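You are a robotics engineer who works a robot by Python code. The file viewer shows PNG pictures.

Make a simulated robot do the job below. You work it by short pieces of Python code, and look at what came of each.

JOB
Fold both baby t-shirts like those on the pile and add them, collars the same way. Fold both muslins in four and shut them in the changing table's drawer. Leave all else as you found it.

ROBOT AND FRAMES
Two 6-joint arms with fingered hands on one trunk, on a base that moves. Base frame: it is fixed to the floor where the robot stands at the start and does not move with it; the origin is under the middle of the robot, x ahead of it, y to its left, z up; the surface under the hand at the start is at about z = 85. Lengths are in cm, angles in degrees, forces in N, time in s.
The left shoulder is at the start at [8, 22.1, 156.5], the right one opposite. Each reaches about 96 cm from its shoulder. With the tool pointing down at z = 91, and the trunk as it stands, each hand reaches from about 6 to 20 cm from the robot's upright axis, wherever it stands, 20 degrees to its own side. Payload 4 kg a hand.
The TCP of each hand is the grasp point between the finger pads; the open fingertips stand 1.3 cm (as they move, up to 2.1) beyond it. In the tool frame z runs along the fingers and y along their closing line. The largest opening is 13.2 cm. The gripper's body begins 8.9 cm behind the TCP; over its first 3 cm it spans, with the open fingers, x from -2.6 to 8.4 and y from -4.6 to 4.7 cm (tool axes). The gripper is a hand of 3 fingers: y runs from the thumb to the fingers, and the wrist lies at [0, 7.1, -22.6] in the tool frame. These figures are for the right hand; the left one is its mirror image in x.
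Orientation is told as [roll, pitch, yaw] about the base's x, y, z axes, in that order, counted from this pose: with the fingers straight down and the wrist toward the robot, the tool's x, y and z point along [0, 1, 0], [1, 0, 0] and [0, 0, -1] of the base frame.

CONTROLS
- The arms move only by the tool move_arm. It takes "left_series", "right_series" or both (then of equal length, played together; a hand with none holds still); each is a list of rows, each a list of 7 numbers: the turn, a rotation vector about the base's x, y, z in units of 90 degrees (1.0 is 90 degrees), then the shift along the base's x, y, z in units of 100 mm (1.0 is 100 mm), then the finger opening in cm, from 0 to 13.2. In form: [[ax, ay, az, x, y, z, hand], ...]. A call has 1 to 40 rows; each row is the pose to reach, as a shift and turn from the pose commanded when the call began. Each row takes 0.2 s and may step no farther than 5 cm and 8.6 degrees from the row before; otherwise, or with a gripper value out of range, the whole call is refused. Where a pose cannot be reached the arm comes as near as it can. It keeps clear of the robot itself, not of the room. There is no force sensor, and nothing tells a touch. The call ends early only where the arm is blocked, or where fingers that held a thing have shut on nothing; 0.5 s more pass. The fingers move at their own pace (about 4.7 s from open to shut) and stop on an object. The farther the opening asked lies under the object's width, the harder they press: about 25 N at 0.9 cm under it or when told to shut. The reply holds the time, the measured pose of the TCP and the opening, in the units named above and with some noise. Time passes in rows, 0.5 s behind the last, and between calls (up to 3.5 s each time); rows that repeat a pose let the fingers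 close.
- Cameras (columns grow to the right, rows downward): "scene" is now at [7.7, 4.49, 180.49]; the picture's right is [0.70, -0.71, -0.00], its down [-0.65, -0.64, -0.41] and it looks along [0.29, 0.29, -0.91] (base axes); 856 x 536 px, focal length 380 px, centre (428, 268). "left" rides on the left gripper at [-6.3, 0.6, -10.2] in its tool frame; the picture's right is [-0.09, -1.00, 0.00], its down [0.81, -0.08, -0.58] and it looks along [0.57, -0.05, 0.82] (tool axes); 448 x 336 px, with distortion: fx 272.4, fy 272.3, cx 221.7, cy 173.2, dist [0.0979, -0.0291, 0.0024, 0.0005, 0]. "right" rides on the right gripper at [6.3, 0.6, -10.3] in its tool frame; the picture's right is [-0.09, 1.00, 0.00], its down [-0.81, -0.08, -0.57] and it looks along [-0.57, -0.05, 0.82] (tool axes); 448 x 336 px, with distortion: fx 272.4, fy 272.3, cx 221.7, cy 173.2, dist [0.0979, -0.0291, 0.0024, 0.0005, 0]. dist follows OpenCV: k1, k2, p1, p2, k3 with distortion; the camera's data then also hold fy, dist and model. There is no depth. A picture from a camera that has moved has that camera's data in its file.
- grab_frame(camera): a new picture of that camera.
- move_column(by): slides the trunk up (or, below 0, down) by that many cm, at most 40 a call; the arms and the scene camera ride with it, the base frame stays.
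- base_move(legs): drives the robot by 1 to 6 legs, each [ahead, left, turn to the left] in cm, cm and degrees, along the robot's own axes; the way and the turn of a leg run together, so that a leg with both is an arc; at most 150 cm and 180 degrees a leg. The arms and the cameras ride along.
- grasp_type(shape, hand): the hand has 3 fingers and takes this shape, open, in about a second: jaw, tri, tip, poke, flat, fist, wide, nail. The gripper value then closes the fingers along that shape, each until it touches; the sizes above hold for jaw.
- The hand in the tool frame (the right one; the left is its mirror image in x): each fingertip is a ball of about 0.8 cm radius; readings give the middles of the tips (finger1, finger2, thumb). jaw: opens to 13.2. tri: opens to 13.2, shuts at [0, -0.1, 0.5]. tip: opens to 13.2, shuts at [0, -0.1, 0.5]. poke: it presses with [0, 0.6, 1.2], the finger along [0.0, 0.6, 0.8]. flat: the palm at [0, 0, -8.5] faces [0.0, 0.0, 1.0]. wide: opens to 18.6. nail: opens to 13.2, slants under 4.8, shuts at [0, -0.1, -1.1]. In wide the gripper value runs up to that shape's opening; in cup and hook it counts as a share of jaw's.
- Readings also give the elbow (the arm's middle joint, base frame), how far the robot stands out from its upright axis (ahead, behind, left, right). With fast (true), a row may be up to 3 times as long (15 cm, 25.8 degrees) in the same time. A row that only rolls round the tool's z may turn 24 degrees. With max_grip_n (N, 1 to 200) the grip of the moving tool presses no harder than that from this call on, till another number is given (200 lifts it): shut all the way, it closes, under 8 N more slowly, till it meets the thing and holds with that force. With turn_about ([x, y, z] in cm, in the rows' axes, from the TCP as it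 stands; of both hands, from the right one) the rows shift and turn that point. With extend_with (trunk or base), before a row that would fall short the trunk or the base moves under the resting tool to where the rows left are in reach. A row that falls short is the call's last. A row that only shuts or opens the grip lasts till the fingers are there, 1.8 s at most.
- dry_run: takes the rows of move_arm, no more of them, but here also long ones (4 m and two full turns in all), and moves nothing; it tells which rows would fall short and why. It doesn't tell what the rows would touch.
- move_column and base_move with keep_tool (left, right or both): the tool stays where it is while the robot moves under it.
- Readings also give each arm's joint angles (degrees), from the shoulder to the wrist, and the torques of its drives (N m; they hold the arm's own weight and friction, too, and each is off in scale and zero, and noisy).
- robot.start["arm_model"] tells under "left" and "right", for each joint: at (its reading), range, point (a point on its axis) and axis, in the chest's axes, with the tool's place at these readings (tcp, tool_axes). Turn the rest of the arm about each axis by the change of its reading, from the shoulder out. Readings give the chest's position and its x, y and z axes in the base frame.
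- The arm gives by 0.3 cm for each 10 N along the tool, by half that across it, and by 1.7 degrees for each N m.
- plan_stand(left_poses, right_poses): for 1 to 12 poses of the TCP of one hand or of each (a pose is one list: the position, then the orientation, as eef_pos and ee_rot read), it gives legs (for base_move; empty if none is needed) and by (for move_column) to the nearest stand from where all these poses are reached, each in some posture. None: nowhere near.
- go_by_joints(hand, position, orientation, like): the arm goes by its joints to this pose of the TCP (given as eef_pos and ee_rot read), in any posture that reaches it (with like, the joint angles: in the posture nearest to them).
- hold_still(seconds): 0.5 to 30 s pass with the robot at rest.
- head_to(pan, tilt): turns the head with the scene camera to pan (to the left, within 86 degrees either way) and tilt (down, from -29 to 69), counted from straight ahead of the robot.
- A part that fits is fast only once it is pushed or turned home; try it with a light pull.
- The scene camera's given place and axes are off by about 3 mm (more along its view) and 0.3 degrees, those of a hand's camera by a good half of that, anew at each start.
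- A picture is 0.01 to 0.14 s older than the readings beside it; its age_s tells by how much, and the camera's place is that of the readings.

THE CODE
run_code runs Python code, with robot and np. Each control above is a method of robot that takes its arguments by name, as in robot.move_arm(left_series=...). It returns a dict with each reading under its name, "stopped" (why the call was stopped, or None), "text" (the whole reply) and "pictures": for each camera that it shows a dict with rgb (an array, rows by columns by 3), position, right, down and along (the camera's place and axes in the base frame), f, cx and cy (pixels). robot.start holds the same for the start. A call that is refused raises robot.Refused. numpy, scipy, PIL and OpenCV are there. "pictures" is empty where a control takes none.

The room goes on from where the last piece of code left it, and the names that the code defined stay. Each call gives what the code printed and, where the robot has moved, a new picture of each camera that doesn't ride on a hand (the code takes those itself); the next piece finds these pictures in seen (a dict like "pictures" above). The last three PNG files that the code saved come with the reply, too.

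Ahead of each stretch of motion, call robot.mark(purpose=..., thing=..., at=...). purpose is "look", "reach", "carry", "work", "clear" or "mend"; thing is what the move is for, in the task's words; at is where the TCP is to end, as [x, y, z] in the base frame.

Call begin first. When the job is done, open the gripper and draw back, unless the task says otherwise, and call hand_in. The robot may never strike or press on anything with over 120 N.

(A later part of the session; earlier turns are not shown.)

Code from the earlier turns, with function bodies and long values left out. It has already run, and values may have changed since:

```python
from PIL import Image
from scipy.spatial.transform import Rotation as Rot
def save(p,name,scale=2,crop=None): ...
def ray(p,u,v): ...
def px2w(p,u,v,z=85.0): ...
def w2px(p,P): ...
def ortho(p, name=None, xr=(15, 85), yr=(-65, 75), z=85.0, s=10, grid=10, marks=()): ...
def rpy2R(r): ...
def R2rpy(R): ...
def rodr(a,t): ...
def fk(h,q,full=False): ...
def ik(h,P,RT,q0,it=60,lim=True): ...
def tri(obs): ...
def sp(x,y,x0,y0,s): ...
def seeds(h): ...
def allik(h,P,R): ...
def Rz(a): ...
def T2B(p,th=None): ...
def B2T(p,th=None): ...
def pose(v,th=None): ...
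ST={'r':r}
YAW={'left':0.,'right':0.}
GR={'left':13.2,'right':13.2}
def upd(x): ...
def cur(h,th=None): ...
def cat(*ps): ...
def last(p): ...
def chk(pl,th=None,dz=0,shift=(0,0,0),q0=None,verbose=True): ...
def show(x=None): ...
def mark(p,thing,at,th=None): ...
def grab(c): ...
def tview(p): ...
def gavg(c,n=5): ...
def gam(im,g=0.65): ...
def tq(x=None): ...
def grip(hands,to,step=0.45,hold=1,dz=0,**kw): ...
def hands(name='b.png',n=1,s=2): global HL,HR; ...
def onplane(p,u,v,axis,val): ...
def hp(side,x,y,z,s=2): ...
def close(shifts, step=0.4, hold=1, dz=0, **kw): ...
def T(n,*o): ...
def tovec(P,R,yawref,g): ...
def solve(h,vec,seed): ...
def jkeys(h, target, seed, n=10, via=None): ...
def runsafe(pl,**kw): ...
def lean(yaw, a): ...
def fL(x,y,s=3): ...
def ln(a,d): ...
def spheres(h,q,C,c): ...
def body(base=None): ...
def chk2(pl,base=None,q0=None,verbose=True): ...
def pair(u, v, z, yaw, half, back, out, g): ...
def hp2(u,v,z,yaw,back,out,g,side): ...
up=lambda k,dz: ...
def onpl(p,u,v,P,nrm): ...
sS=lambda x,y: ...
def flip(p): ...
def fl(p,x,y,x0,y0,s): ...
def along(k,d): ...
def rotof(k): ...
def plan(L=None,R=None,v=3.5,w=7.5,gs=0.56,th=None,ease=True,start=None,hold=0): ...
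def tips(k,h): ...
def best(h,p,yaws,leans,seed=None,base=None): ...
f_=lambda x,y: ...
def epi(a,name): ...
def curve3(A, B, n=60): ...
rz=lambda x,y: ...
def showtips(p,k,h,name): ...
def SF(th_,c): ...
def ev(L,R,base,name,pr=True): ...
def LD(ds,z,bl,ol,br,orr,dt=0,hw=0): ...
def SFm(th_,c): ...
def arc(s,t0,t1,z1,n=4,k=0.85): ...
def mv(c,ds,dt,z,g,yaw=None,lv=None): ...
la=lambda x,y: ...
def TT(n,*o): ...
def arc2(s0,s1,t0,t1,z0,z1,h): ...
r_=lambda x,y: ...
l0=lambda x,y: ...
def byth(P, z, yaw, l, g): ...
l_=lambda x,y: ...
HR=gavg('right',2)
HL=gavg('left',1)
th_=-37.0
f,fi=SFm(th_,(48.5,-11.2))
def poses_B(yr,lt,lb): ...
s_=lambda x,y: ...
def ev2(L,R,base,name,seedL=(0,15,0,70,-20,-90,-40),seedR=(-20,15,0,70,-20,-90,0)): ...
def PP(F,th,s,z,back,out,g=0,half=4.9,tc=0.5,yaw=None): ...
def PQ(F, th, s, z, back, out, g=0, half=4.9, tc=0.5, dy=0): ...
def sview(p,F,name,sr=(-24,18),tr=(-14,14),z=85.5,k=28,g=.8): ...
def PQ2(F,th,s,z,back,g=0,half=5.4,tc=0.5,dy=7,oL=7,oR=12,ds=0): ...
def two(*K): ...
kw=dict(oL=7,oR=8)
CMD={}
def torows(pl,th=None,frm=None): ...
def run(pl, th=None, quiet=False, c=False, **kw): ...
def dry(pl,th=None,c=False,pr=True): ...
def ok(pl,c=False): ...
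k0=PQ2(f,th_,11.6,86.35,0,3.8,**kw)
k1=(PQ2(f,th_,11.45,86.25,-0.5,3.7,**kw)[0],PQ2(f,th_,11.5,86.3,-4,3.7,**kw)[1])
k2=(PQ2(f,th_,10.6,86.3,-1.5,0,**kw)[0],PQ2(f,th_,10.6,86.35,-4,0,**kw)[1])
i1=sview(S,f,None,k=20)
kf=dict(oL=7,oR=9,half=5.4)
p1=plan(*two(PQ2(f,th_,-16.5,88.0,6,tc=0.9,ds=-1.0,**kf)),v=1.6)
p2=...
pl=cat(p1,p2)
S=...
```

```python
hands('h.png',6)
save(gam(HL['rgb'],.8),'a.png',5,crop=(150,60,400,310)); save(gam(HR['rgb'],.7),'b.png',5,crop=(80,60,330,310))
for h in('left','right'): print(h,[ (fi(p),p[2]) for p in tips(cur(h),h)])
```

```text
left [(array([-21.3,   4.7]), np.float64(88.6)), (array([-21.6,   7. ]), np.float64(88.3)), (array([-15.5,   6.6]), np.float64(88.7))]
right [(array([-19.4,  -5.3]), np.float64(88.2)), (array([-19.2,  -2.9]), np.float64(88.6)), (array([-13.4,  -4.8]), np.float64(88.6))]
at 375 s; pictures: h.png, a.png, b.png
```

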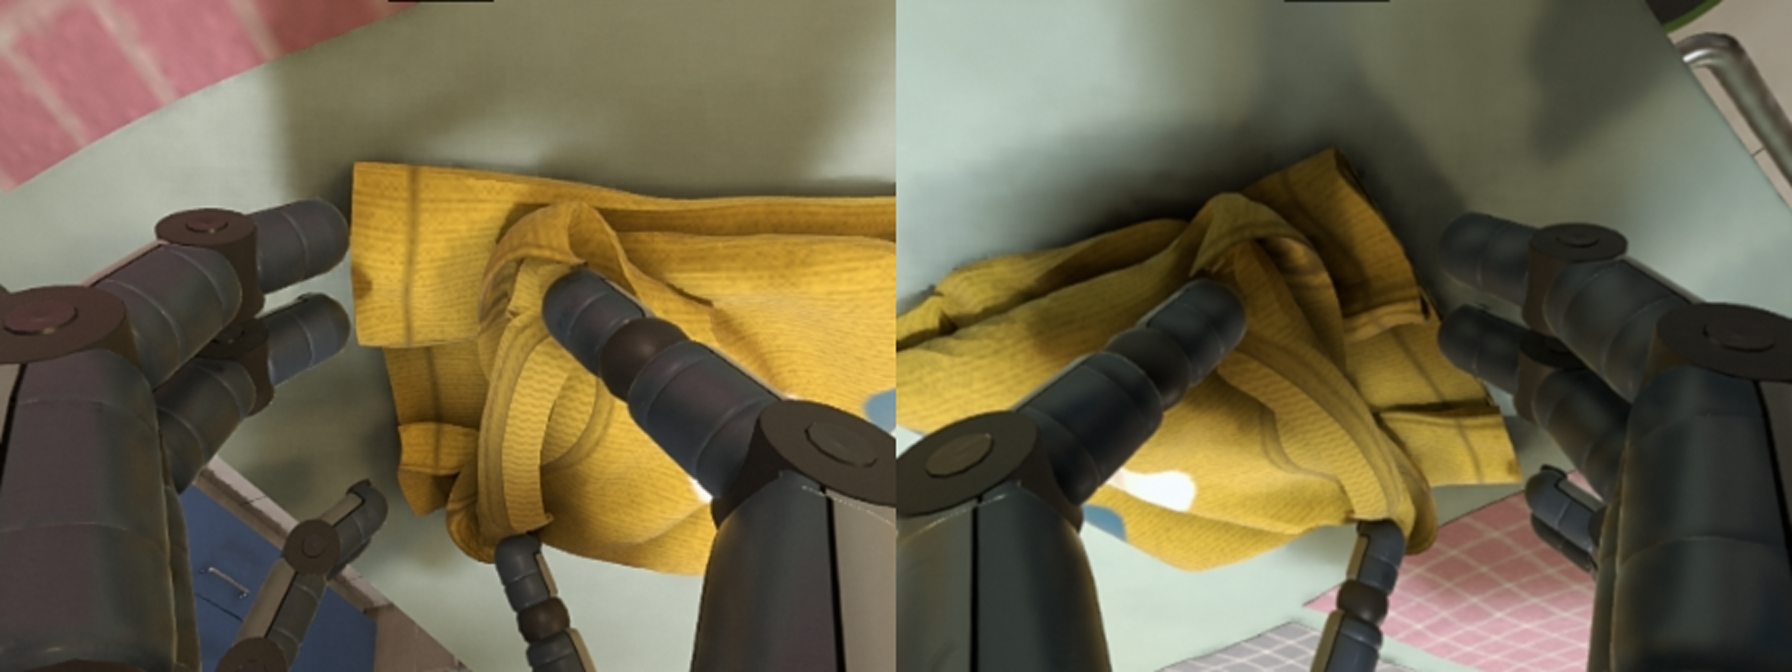

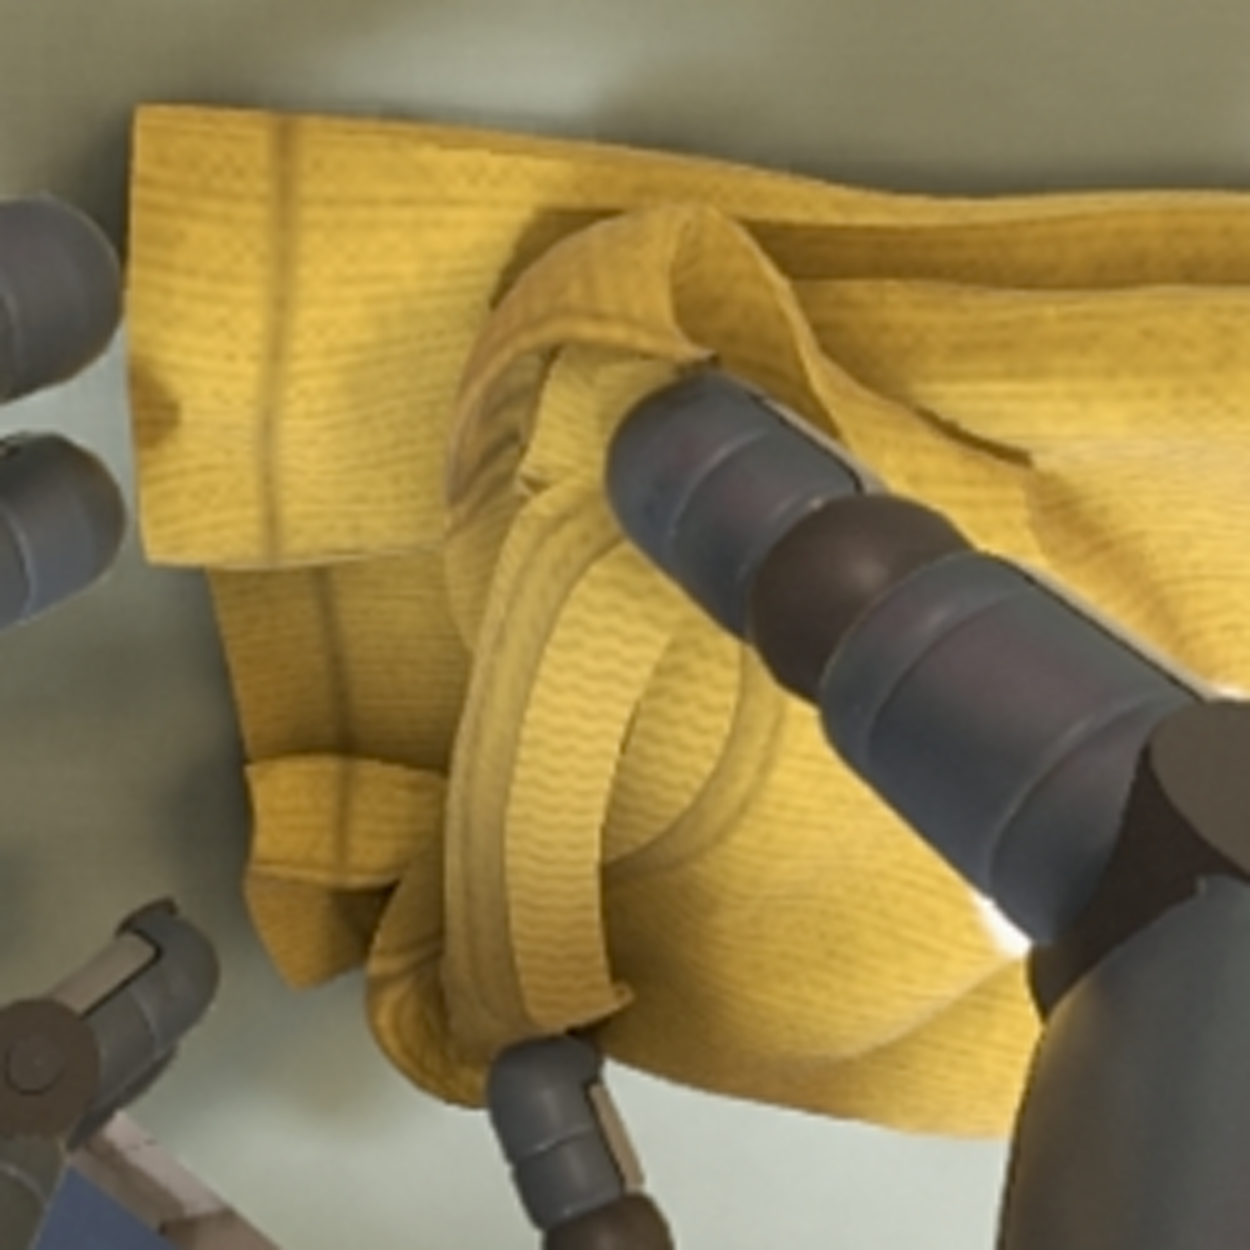

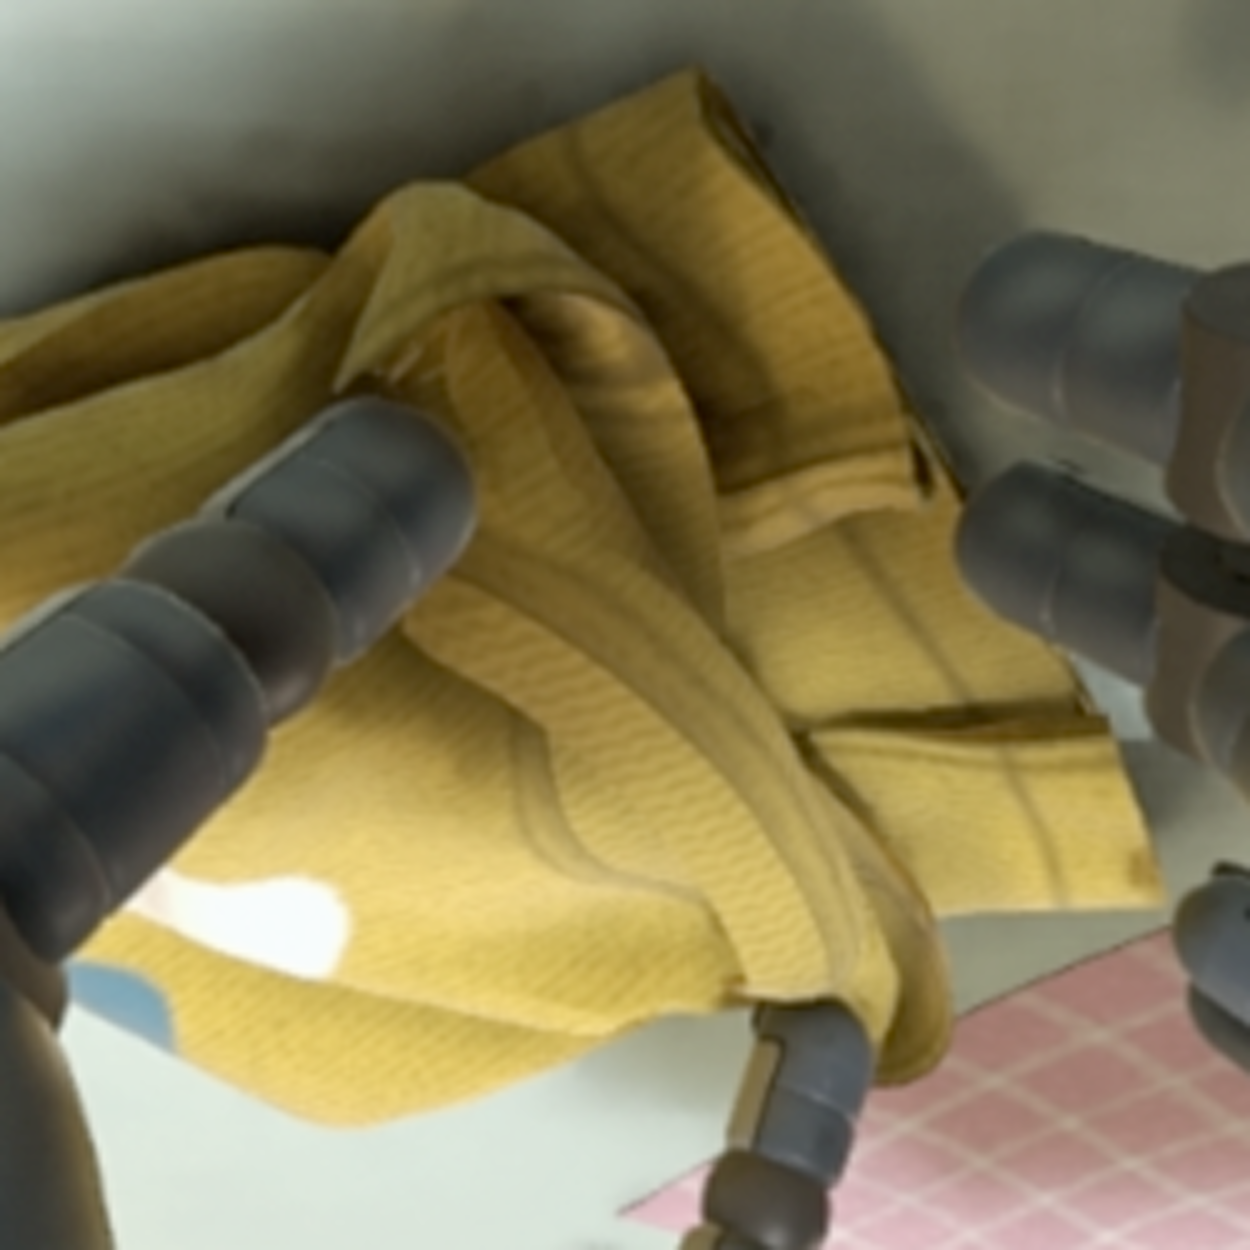

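```python
HL0,HR0=HL,HR
TT('R collar tip',(HL0,*sp(630,995,150,60,5)),(HR0,*sp(402,625,80,60,5)))
pl=plan(*two(PQ2(f,th_,-16.8,90.8,-2,4.4,tc=0.9,ds=-1.0,**kf),PQ2(f,th_,-13.6,90.8,-8,4.4,tc=1.0,ds=-1.2,**kf)),v=2)
chk2(pl)
if ok(pl):
    mark('mend','yellow t-shirt',[*f(-13.6,1),90.8])
    run(pl); hands('h.png',5); save(gam(HL['rgb'],.8),'a.png',4,crop=(50,40,370,320)); save(gam(HR['rgb'],.7),'b.png',4,crop=(80,40,400,320))
    for h in('left','right'): print(h,[ (fi(p),p[2]) for p in tips(cur(h),h)])
```

```text
R collar tip [36.8 -5.8 88.1] st [-12.6  -2.7] 0.6
left 4 rows; bad [] err 0.0 min [ -35.  -11.  104.   -2.  -72. -168.] max [ -34.    0.  112.   -0.  -61. -166.] step 7.0
right 4 rows; bad [] err 0.0 min [ -32.  -24.  120.  -35.  -80. -121.] max [ -18.  -17.  122.  -22.  -78. -105.] step 8.0
  gap (np.float64(1.0), 2, 'wrist', 'wrist') rightmost (np.float64(-26.8), 0, 'elbow') lowest (np.float64(97.4), 0, 'palm')
every row is in reach
t 376.9 stopped: None chest [ -0.3  10.  147. ]
  left [  40.58    2.75   90.79 -210.03   10.78    0.64] w 4.39 q [-34.6, 0.2, 0.0, 103.8, -0.6, -72.4, -167.5]
  right [ 35.99  -7.13  90.8  135.88   0.81 -11.84] w 4.46 q [-18.5, -17.4, 0.0, 120.3, -22.2, -79.7, -120.9]
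left [(array([-17.6,   4.8]), np.float64(90.9)), (array([-17.9,   7.2]), np.float64(90.6)), (array([-11.8,   6.7]), np.float64(89.9))]
right [(array([-15.6,  -5. ]), np.float64(90.6)), (array([-15.3,  -2.6]), np.float64(90.9)), (array([-9.6, -4.6]), np.float64(89.9))]
at 377 s; pictures: scene, h.png, a.png, b.png
```

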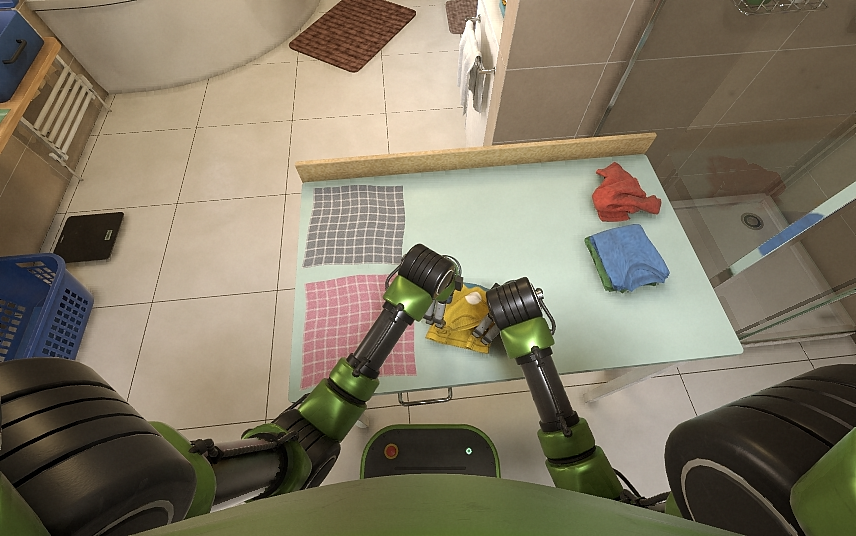

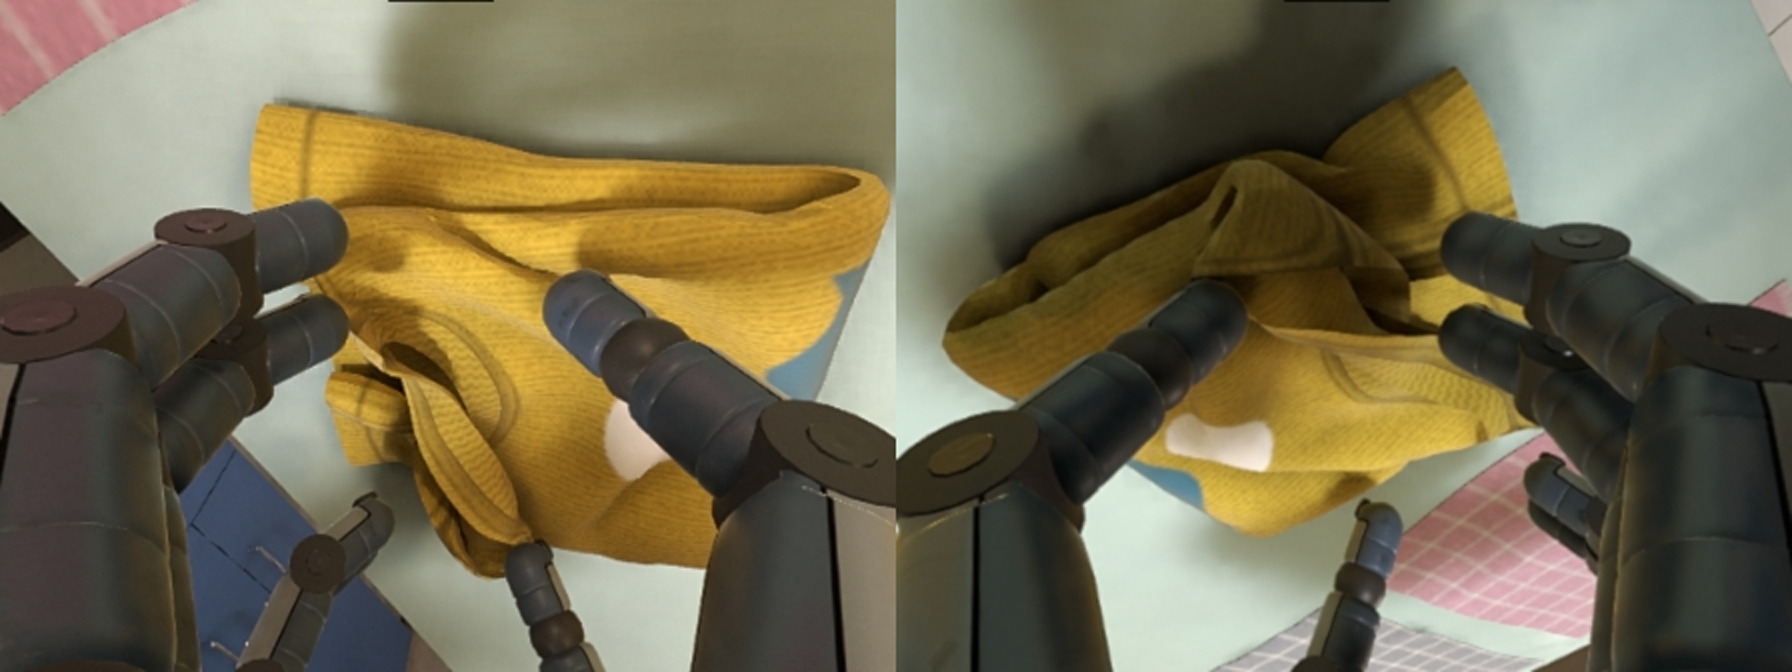

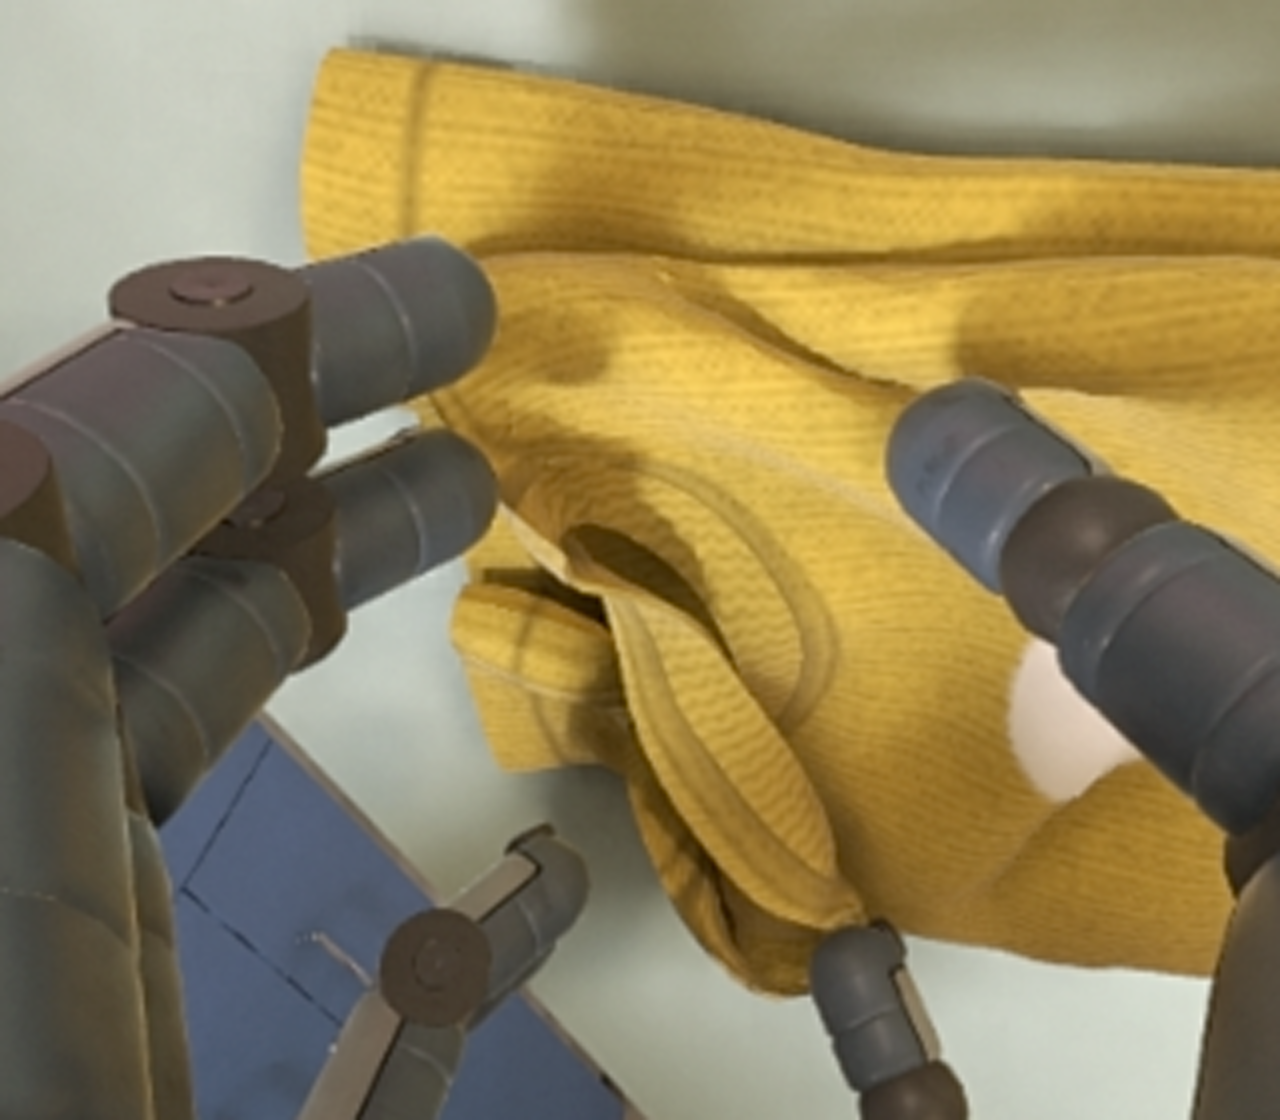

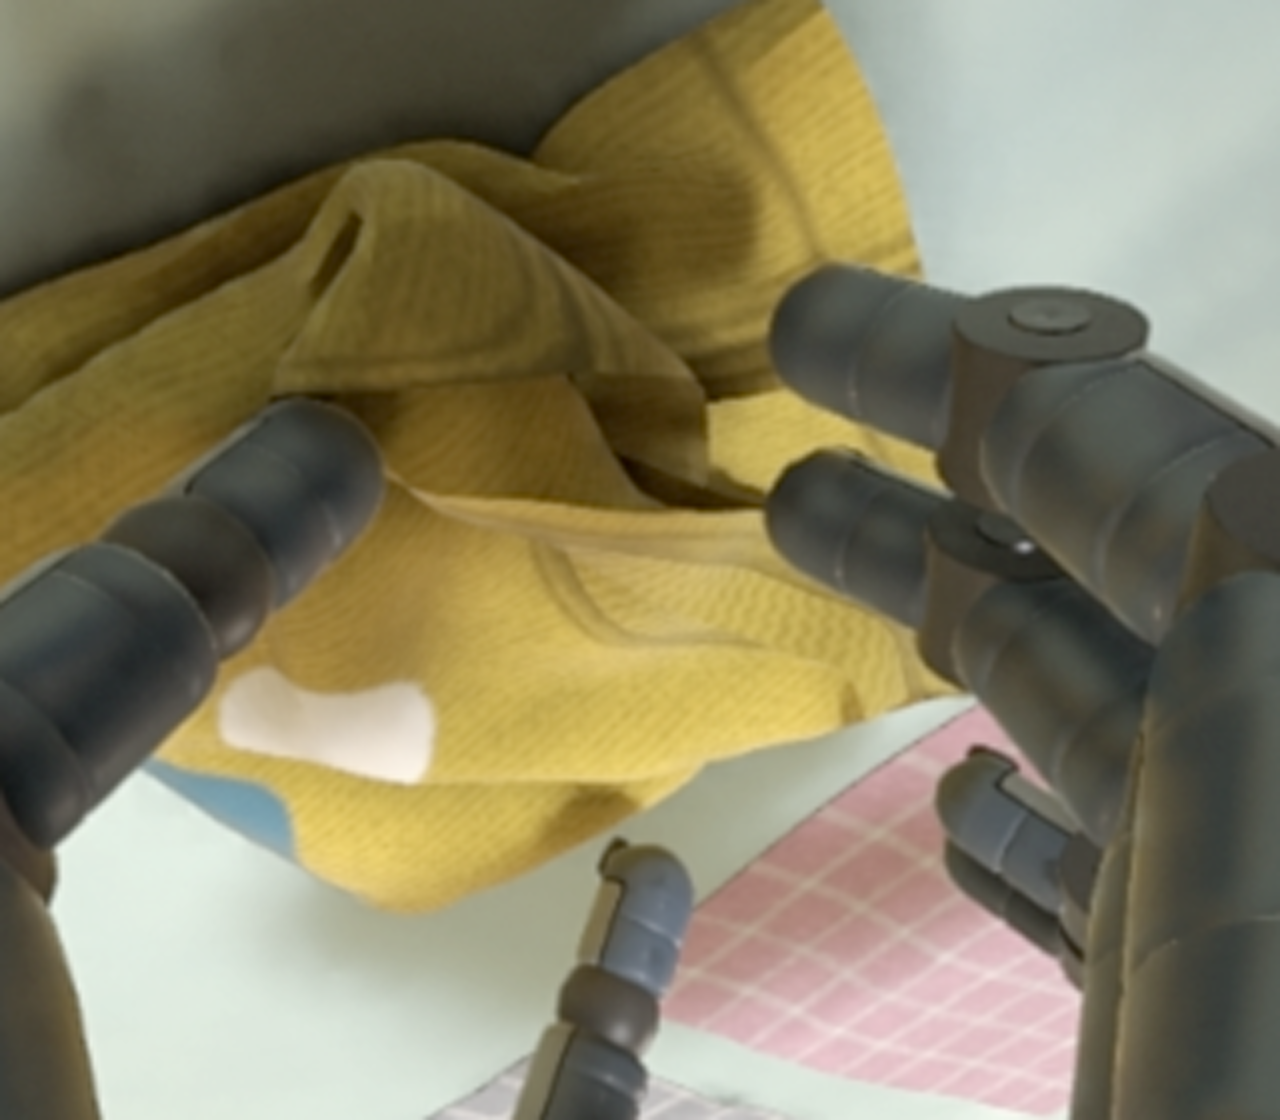

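```python
def RQ(s,t,z,back,g,out=9,yaw=136): return [*f(s,t),z,yaw,*(np.array(ln(back,th_+180))+ln(out,th_-90)),g]
pl=plan(R=[RQ(-16,-4.6,90.6,-8,4.4),RQ(-19.5,-4.8,89.0,-8,4.4),RQ(-21.5,-5,88.3,-8,4.4)],v=1.5)
chk2(pl)
if ok(pl):
    mark('mend','yellow t-shirt',[*f(-21.5,-5),88.3])
    run(pl); hands('h.png',5); S=gavg('scene',4); save(gam(S['rgb'],.9),'a.png',7,crop=(400,250,550,380))
    for h in('left','right'): print(h,[ (fi(p),p[2]) for p in tips(cur(h),h)])
```

```text
right 8 rows; bad [] err 0.0 min [ -36.  -26.  120.  -28.  -81. -120.] max [ -20.  -18.  122.  -23.  -80. -102.] step 3.0
  gap (np.float64(0.6), 0, 'wrist', 'wrist') rightmost (np.float64(-28.0), 7, 'elbow') lowest (np.float64(95.7), 7, 'palm')
every row is in reach
t 378.8 stopped: None chest [ -0.4  10.  147. ]
  left [  40.59    2.73   90.78 -210.03   10.78    0.64] w 4.39 q [-34.6, 0.2, 0.0, 103.7, -0.6, -72.4, -167.6]
  right [ 28.33  -2.28  88.33 135.89   0.88 -11.77] w 4.46 q [-36.2, -26.3, 0.0, 122.3, -28.5, -81.0, -101.9]
left [(array([-17.5,   4.8]), np.float64(90.9)), (array([-17.9,   7.2]), np.float64(90.6)), (array([-11.8,   6.7]), np.float64(89.9))]
right [(array([-24.7,  -5.8]), np.float64(88.1)), (array([-24.3,  -3.4]), np.float64(88.5)), (array([-18.6,  -5.2]), np.float64(87.5))]
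at 379 s; pictures: scene, h.png, a.png
```

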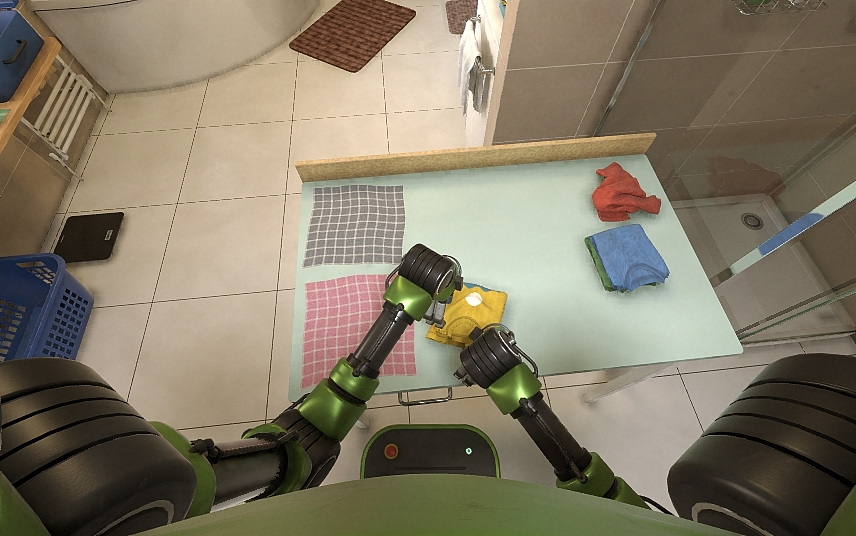

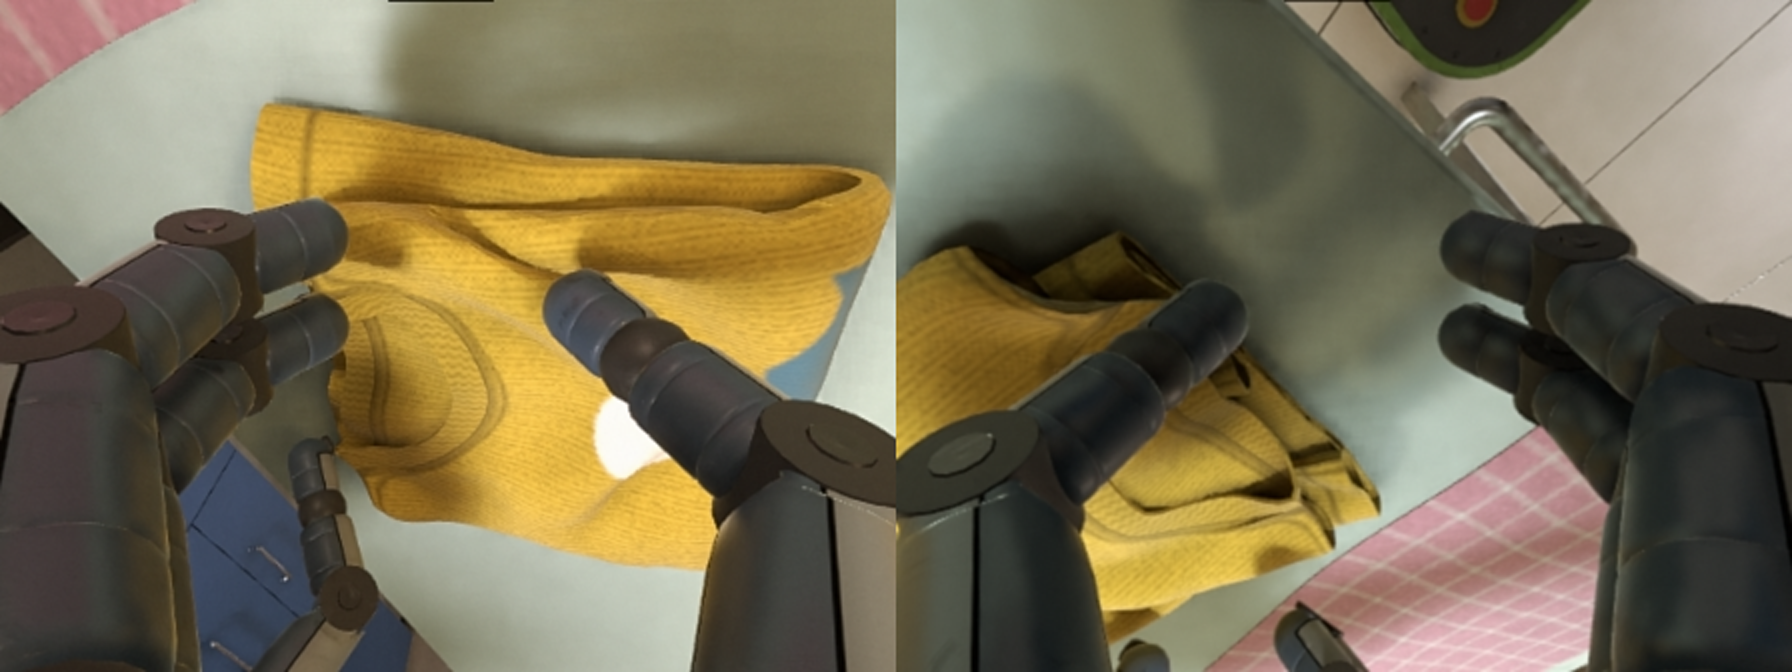

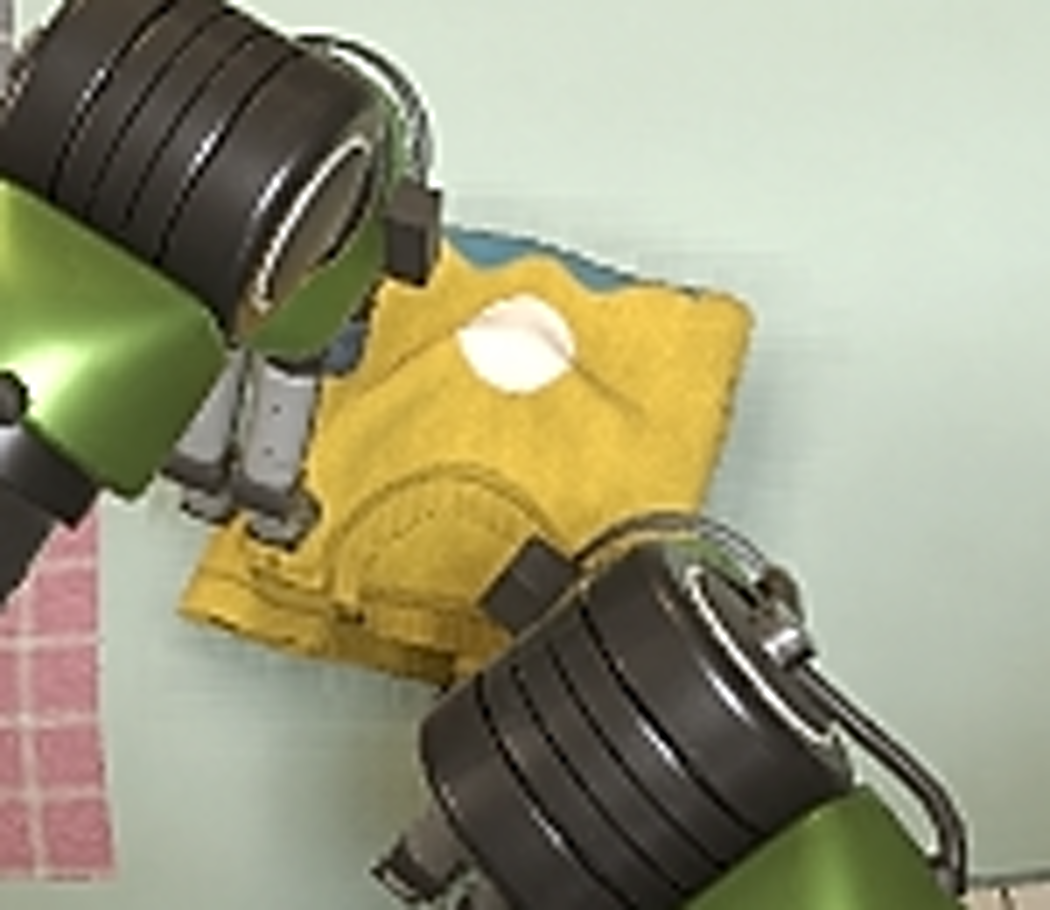

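```python
hands('h.png',10); save(gam(HL['rgb'],.7),'a.png',10,crop=(125,170,225,280)); save(gam(HR['rgb'],.6),'b.png',8,crop=(70,100,210,230))
```

```text
at 379 s; pictures: h.png, a.png, b.png
```

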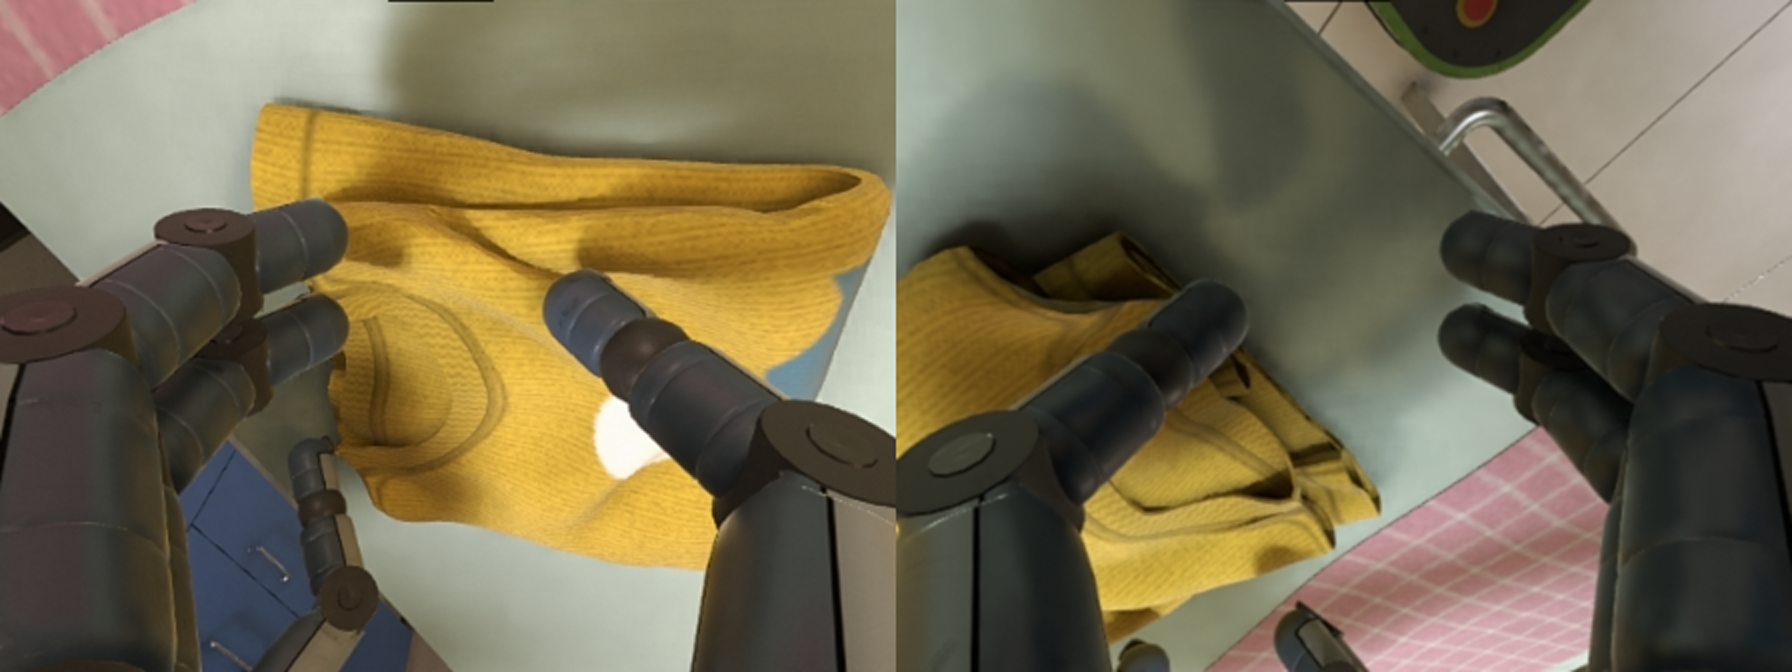

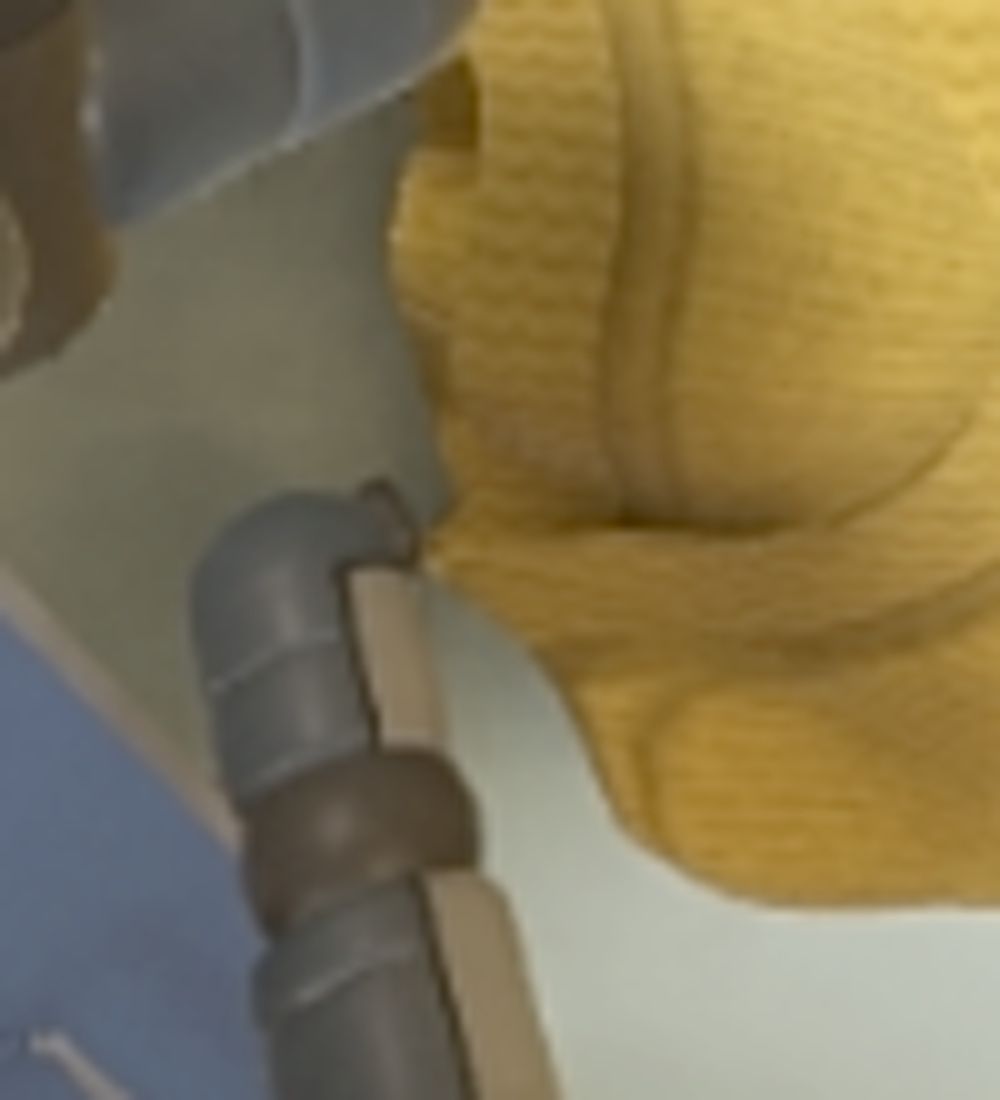

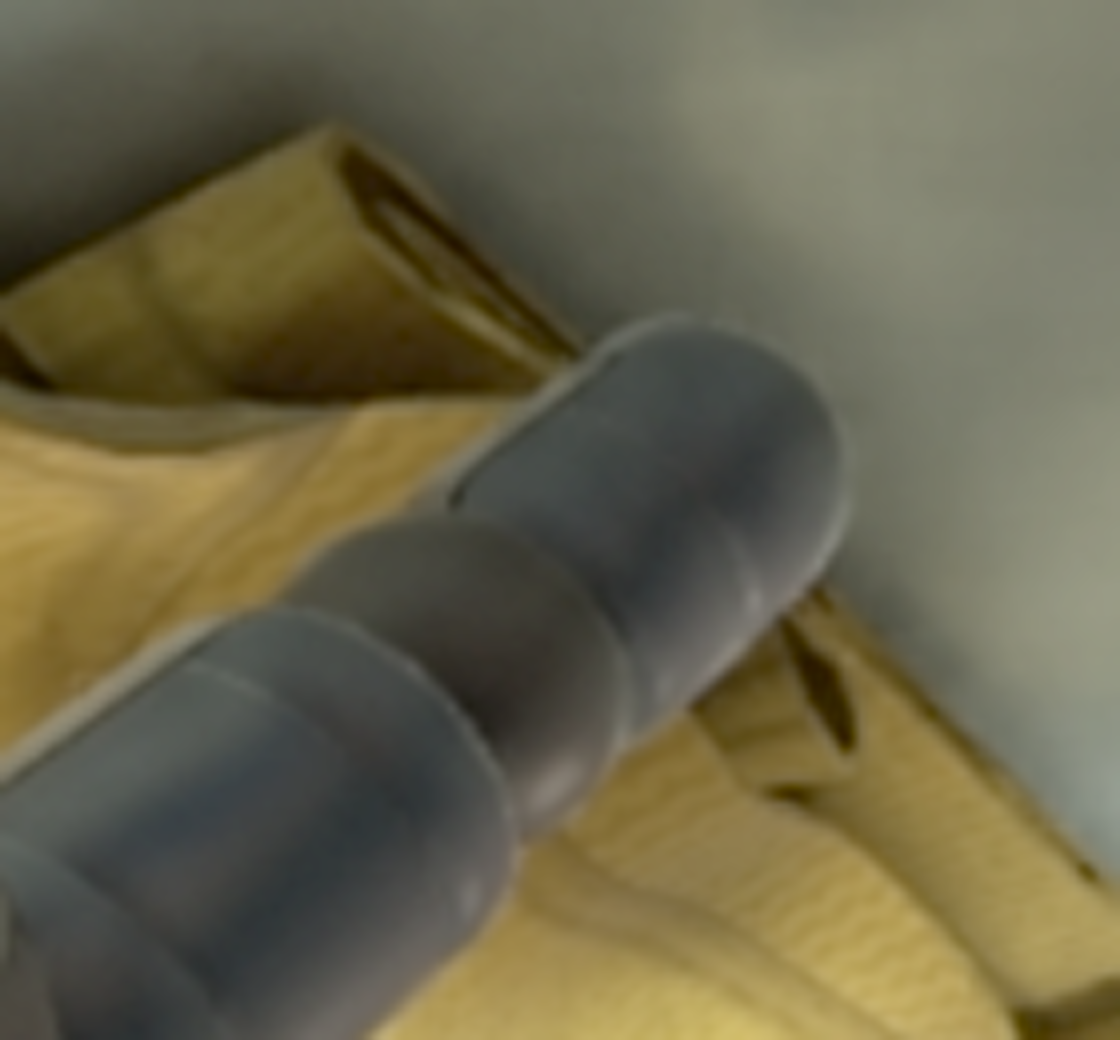

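```python
pl=plan(R=[RQ(-22.3,-5.3,90.8,-4,4.4)],v=1.5)
mark('mend','yellow t-shirt',[*f(-22.3,-5.3),90.8])
run(pl); hands('h.png',6); save(gam(HL['rgb'],.7),'a.png',8,crop=(105,170,245,300))
```

```text
t 379.7 stopped: None chest [ -0.4   9.9 147. ]
  left [  40.57    2.73   90.78 -210.04   10.73    0.55] w 4.39 q [-34.6, 0.2, 0.0, 103.7, -0.6, -72.4, -167.6]
  right [ 27.43  -2.06  90.8  136.11  -2.04  -9.8 ] w 4.46 q [-41.7, -28.2, 0.0, 127.1, -32.8, -85.0, -98.3]
at 380 s; pictures: scene, h.png, a.png
```

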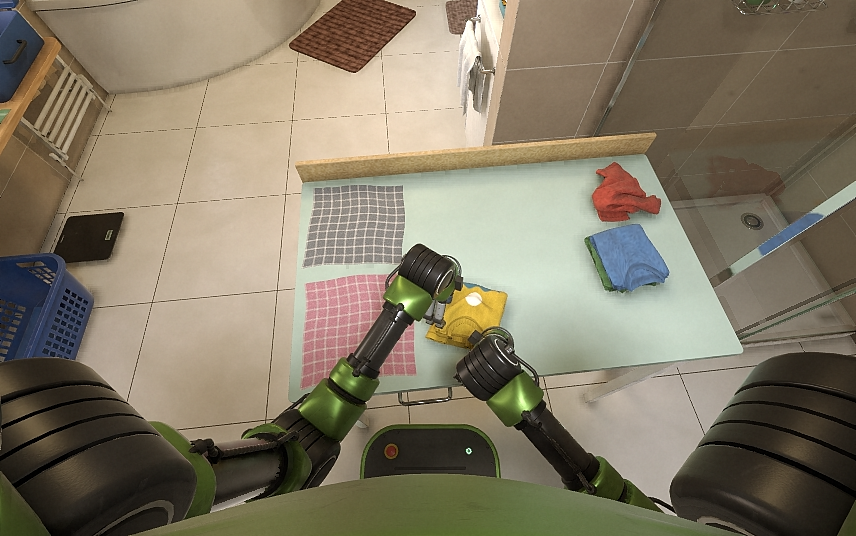

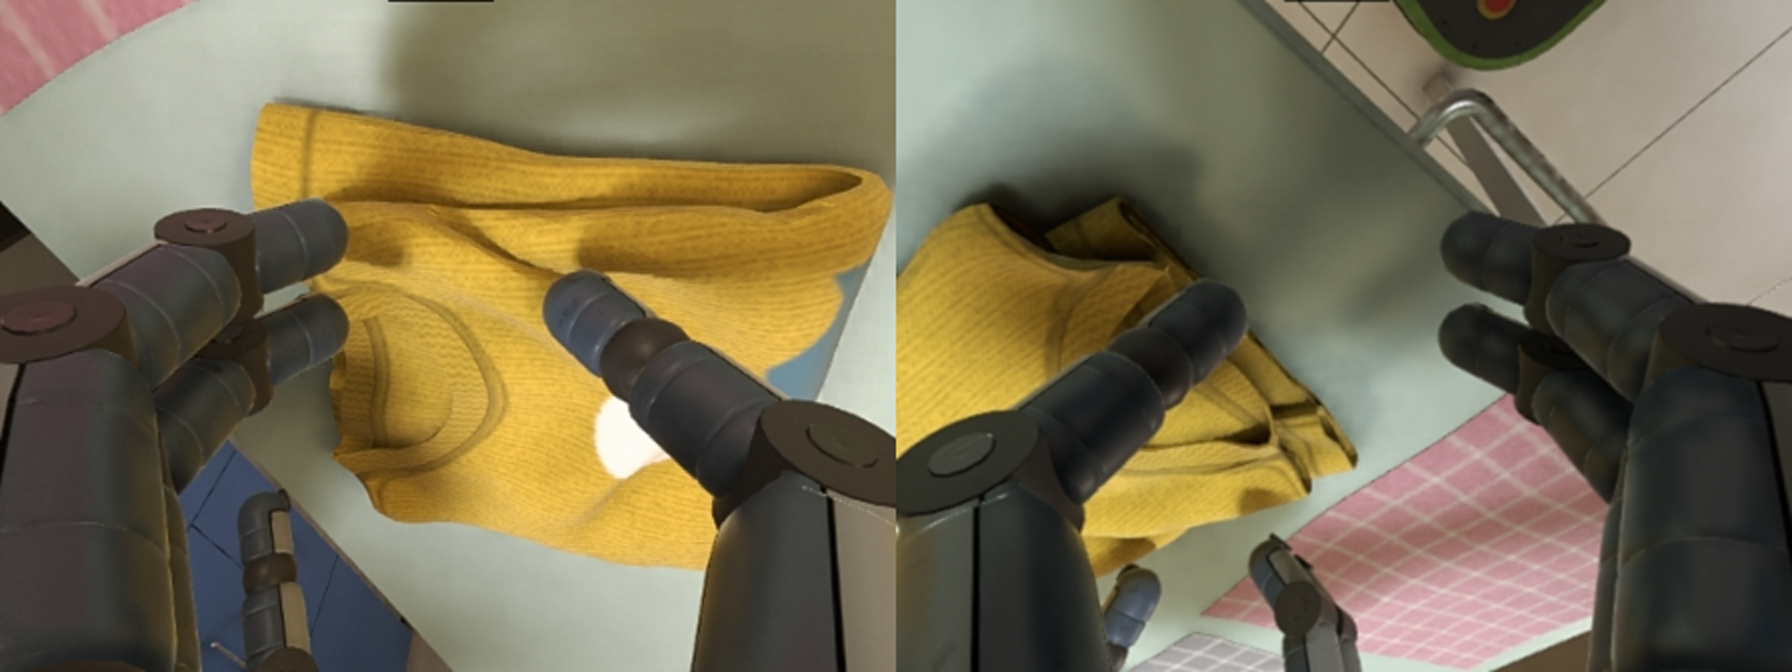

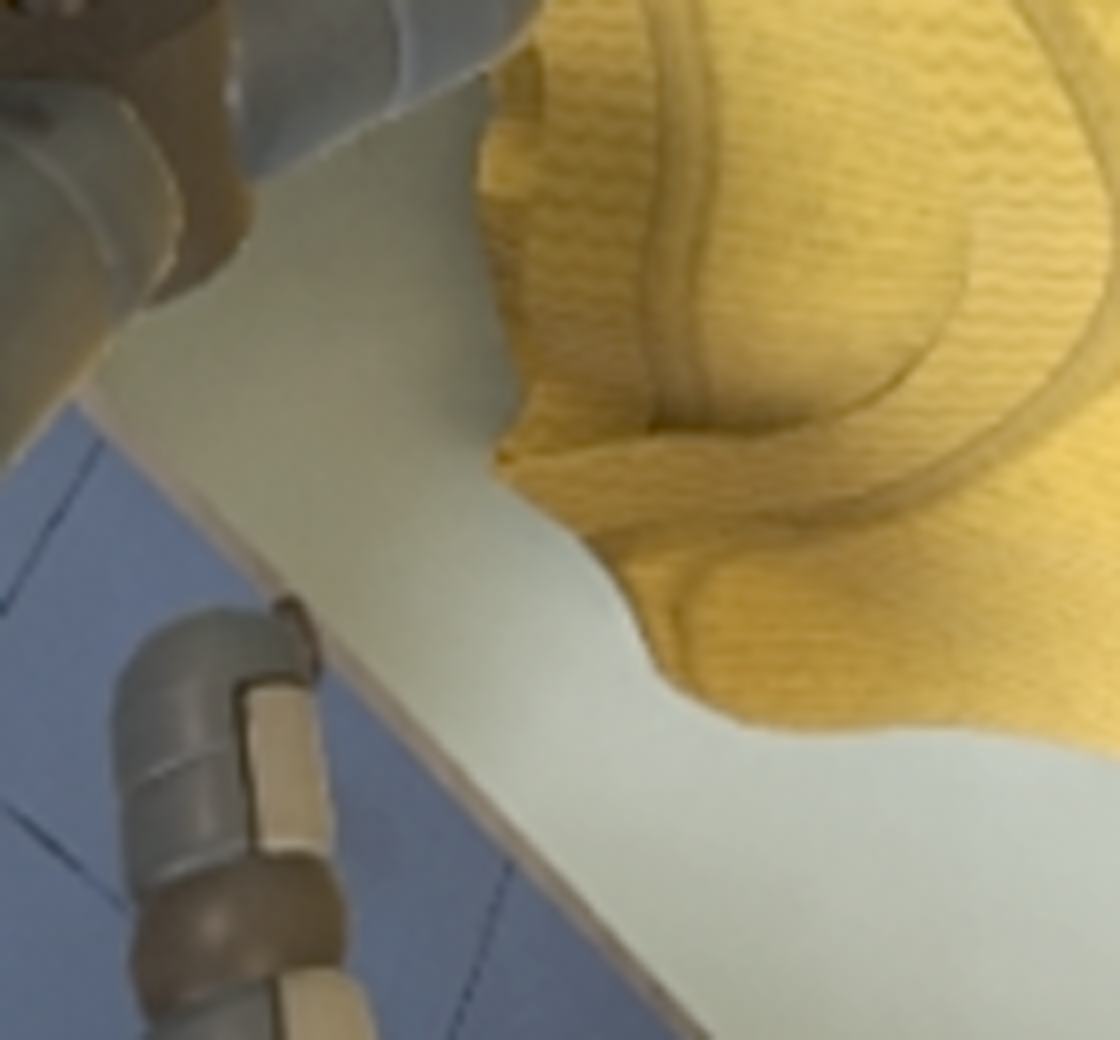

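```python
S=gavg('scene',8)
def th2(n,l,r): return TT(n,(HL,*sp(*l,0,0,2)),(HR,*sp(r[0]-896,r[1],0,0,2)))
th2('L hem corner',(262,105),(1356,467))
th2('R collar tip',(335,456),(1170,266))
th2('R shoulder',(395,519),(985,204))
for n,a in dict(Rhem=('r',1119,198,85.5),Lhem=('l',262,105,85.6),Lhem2=('r',1356,467,85.6),Lsh=('r',1310,493,86.5),Lcol=('r',1274,437,86.7),Lfold=('l',890,200,86.3),hemmid=('r',1290,375,85.2)).items(): print(n,hp(*a),fi(hp(*a)))
Image.fromarray(np.hstack([sview(S,f,None,k=20,z=86.3,sr=(-26,4)),sview(HL,f,None,k=20,z=86.3,sr=(-26,4)),sview(HR,f,None,k=20,z=86.3,sr=(-26,4))])).save('b.png')
```

```text
L hem corner [36.4  7.5 85.9] st [-20.9   7.7] 0.8
R collar tip [31.2 -4.7 86.9] st [-17.7  -5.3] 1.9
R shoulder [31.9 -8.9 87.2] st [-14.6  -8.1] 1.5
Rhem [30.9 -6.5 85.5] [-16.9  -6.8]
Lhem [36.3  7.5 85.6] [-21.    7.6]
Lhem2 [36.7  7.7 85.6] [-20.8   8. ]
Lsh [38.4  6.3 86.5] [-18.6   7.9]
Lcol [35.9  2.4 86.7] [-18.2   3.3]
Lfold [49.9 -0.4 86.3] [-5.4  9.5]
hemmid [34.   1.8 85.2] [-19.4   1.7]
at 380 s; pictures: b.png
```

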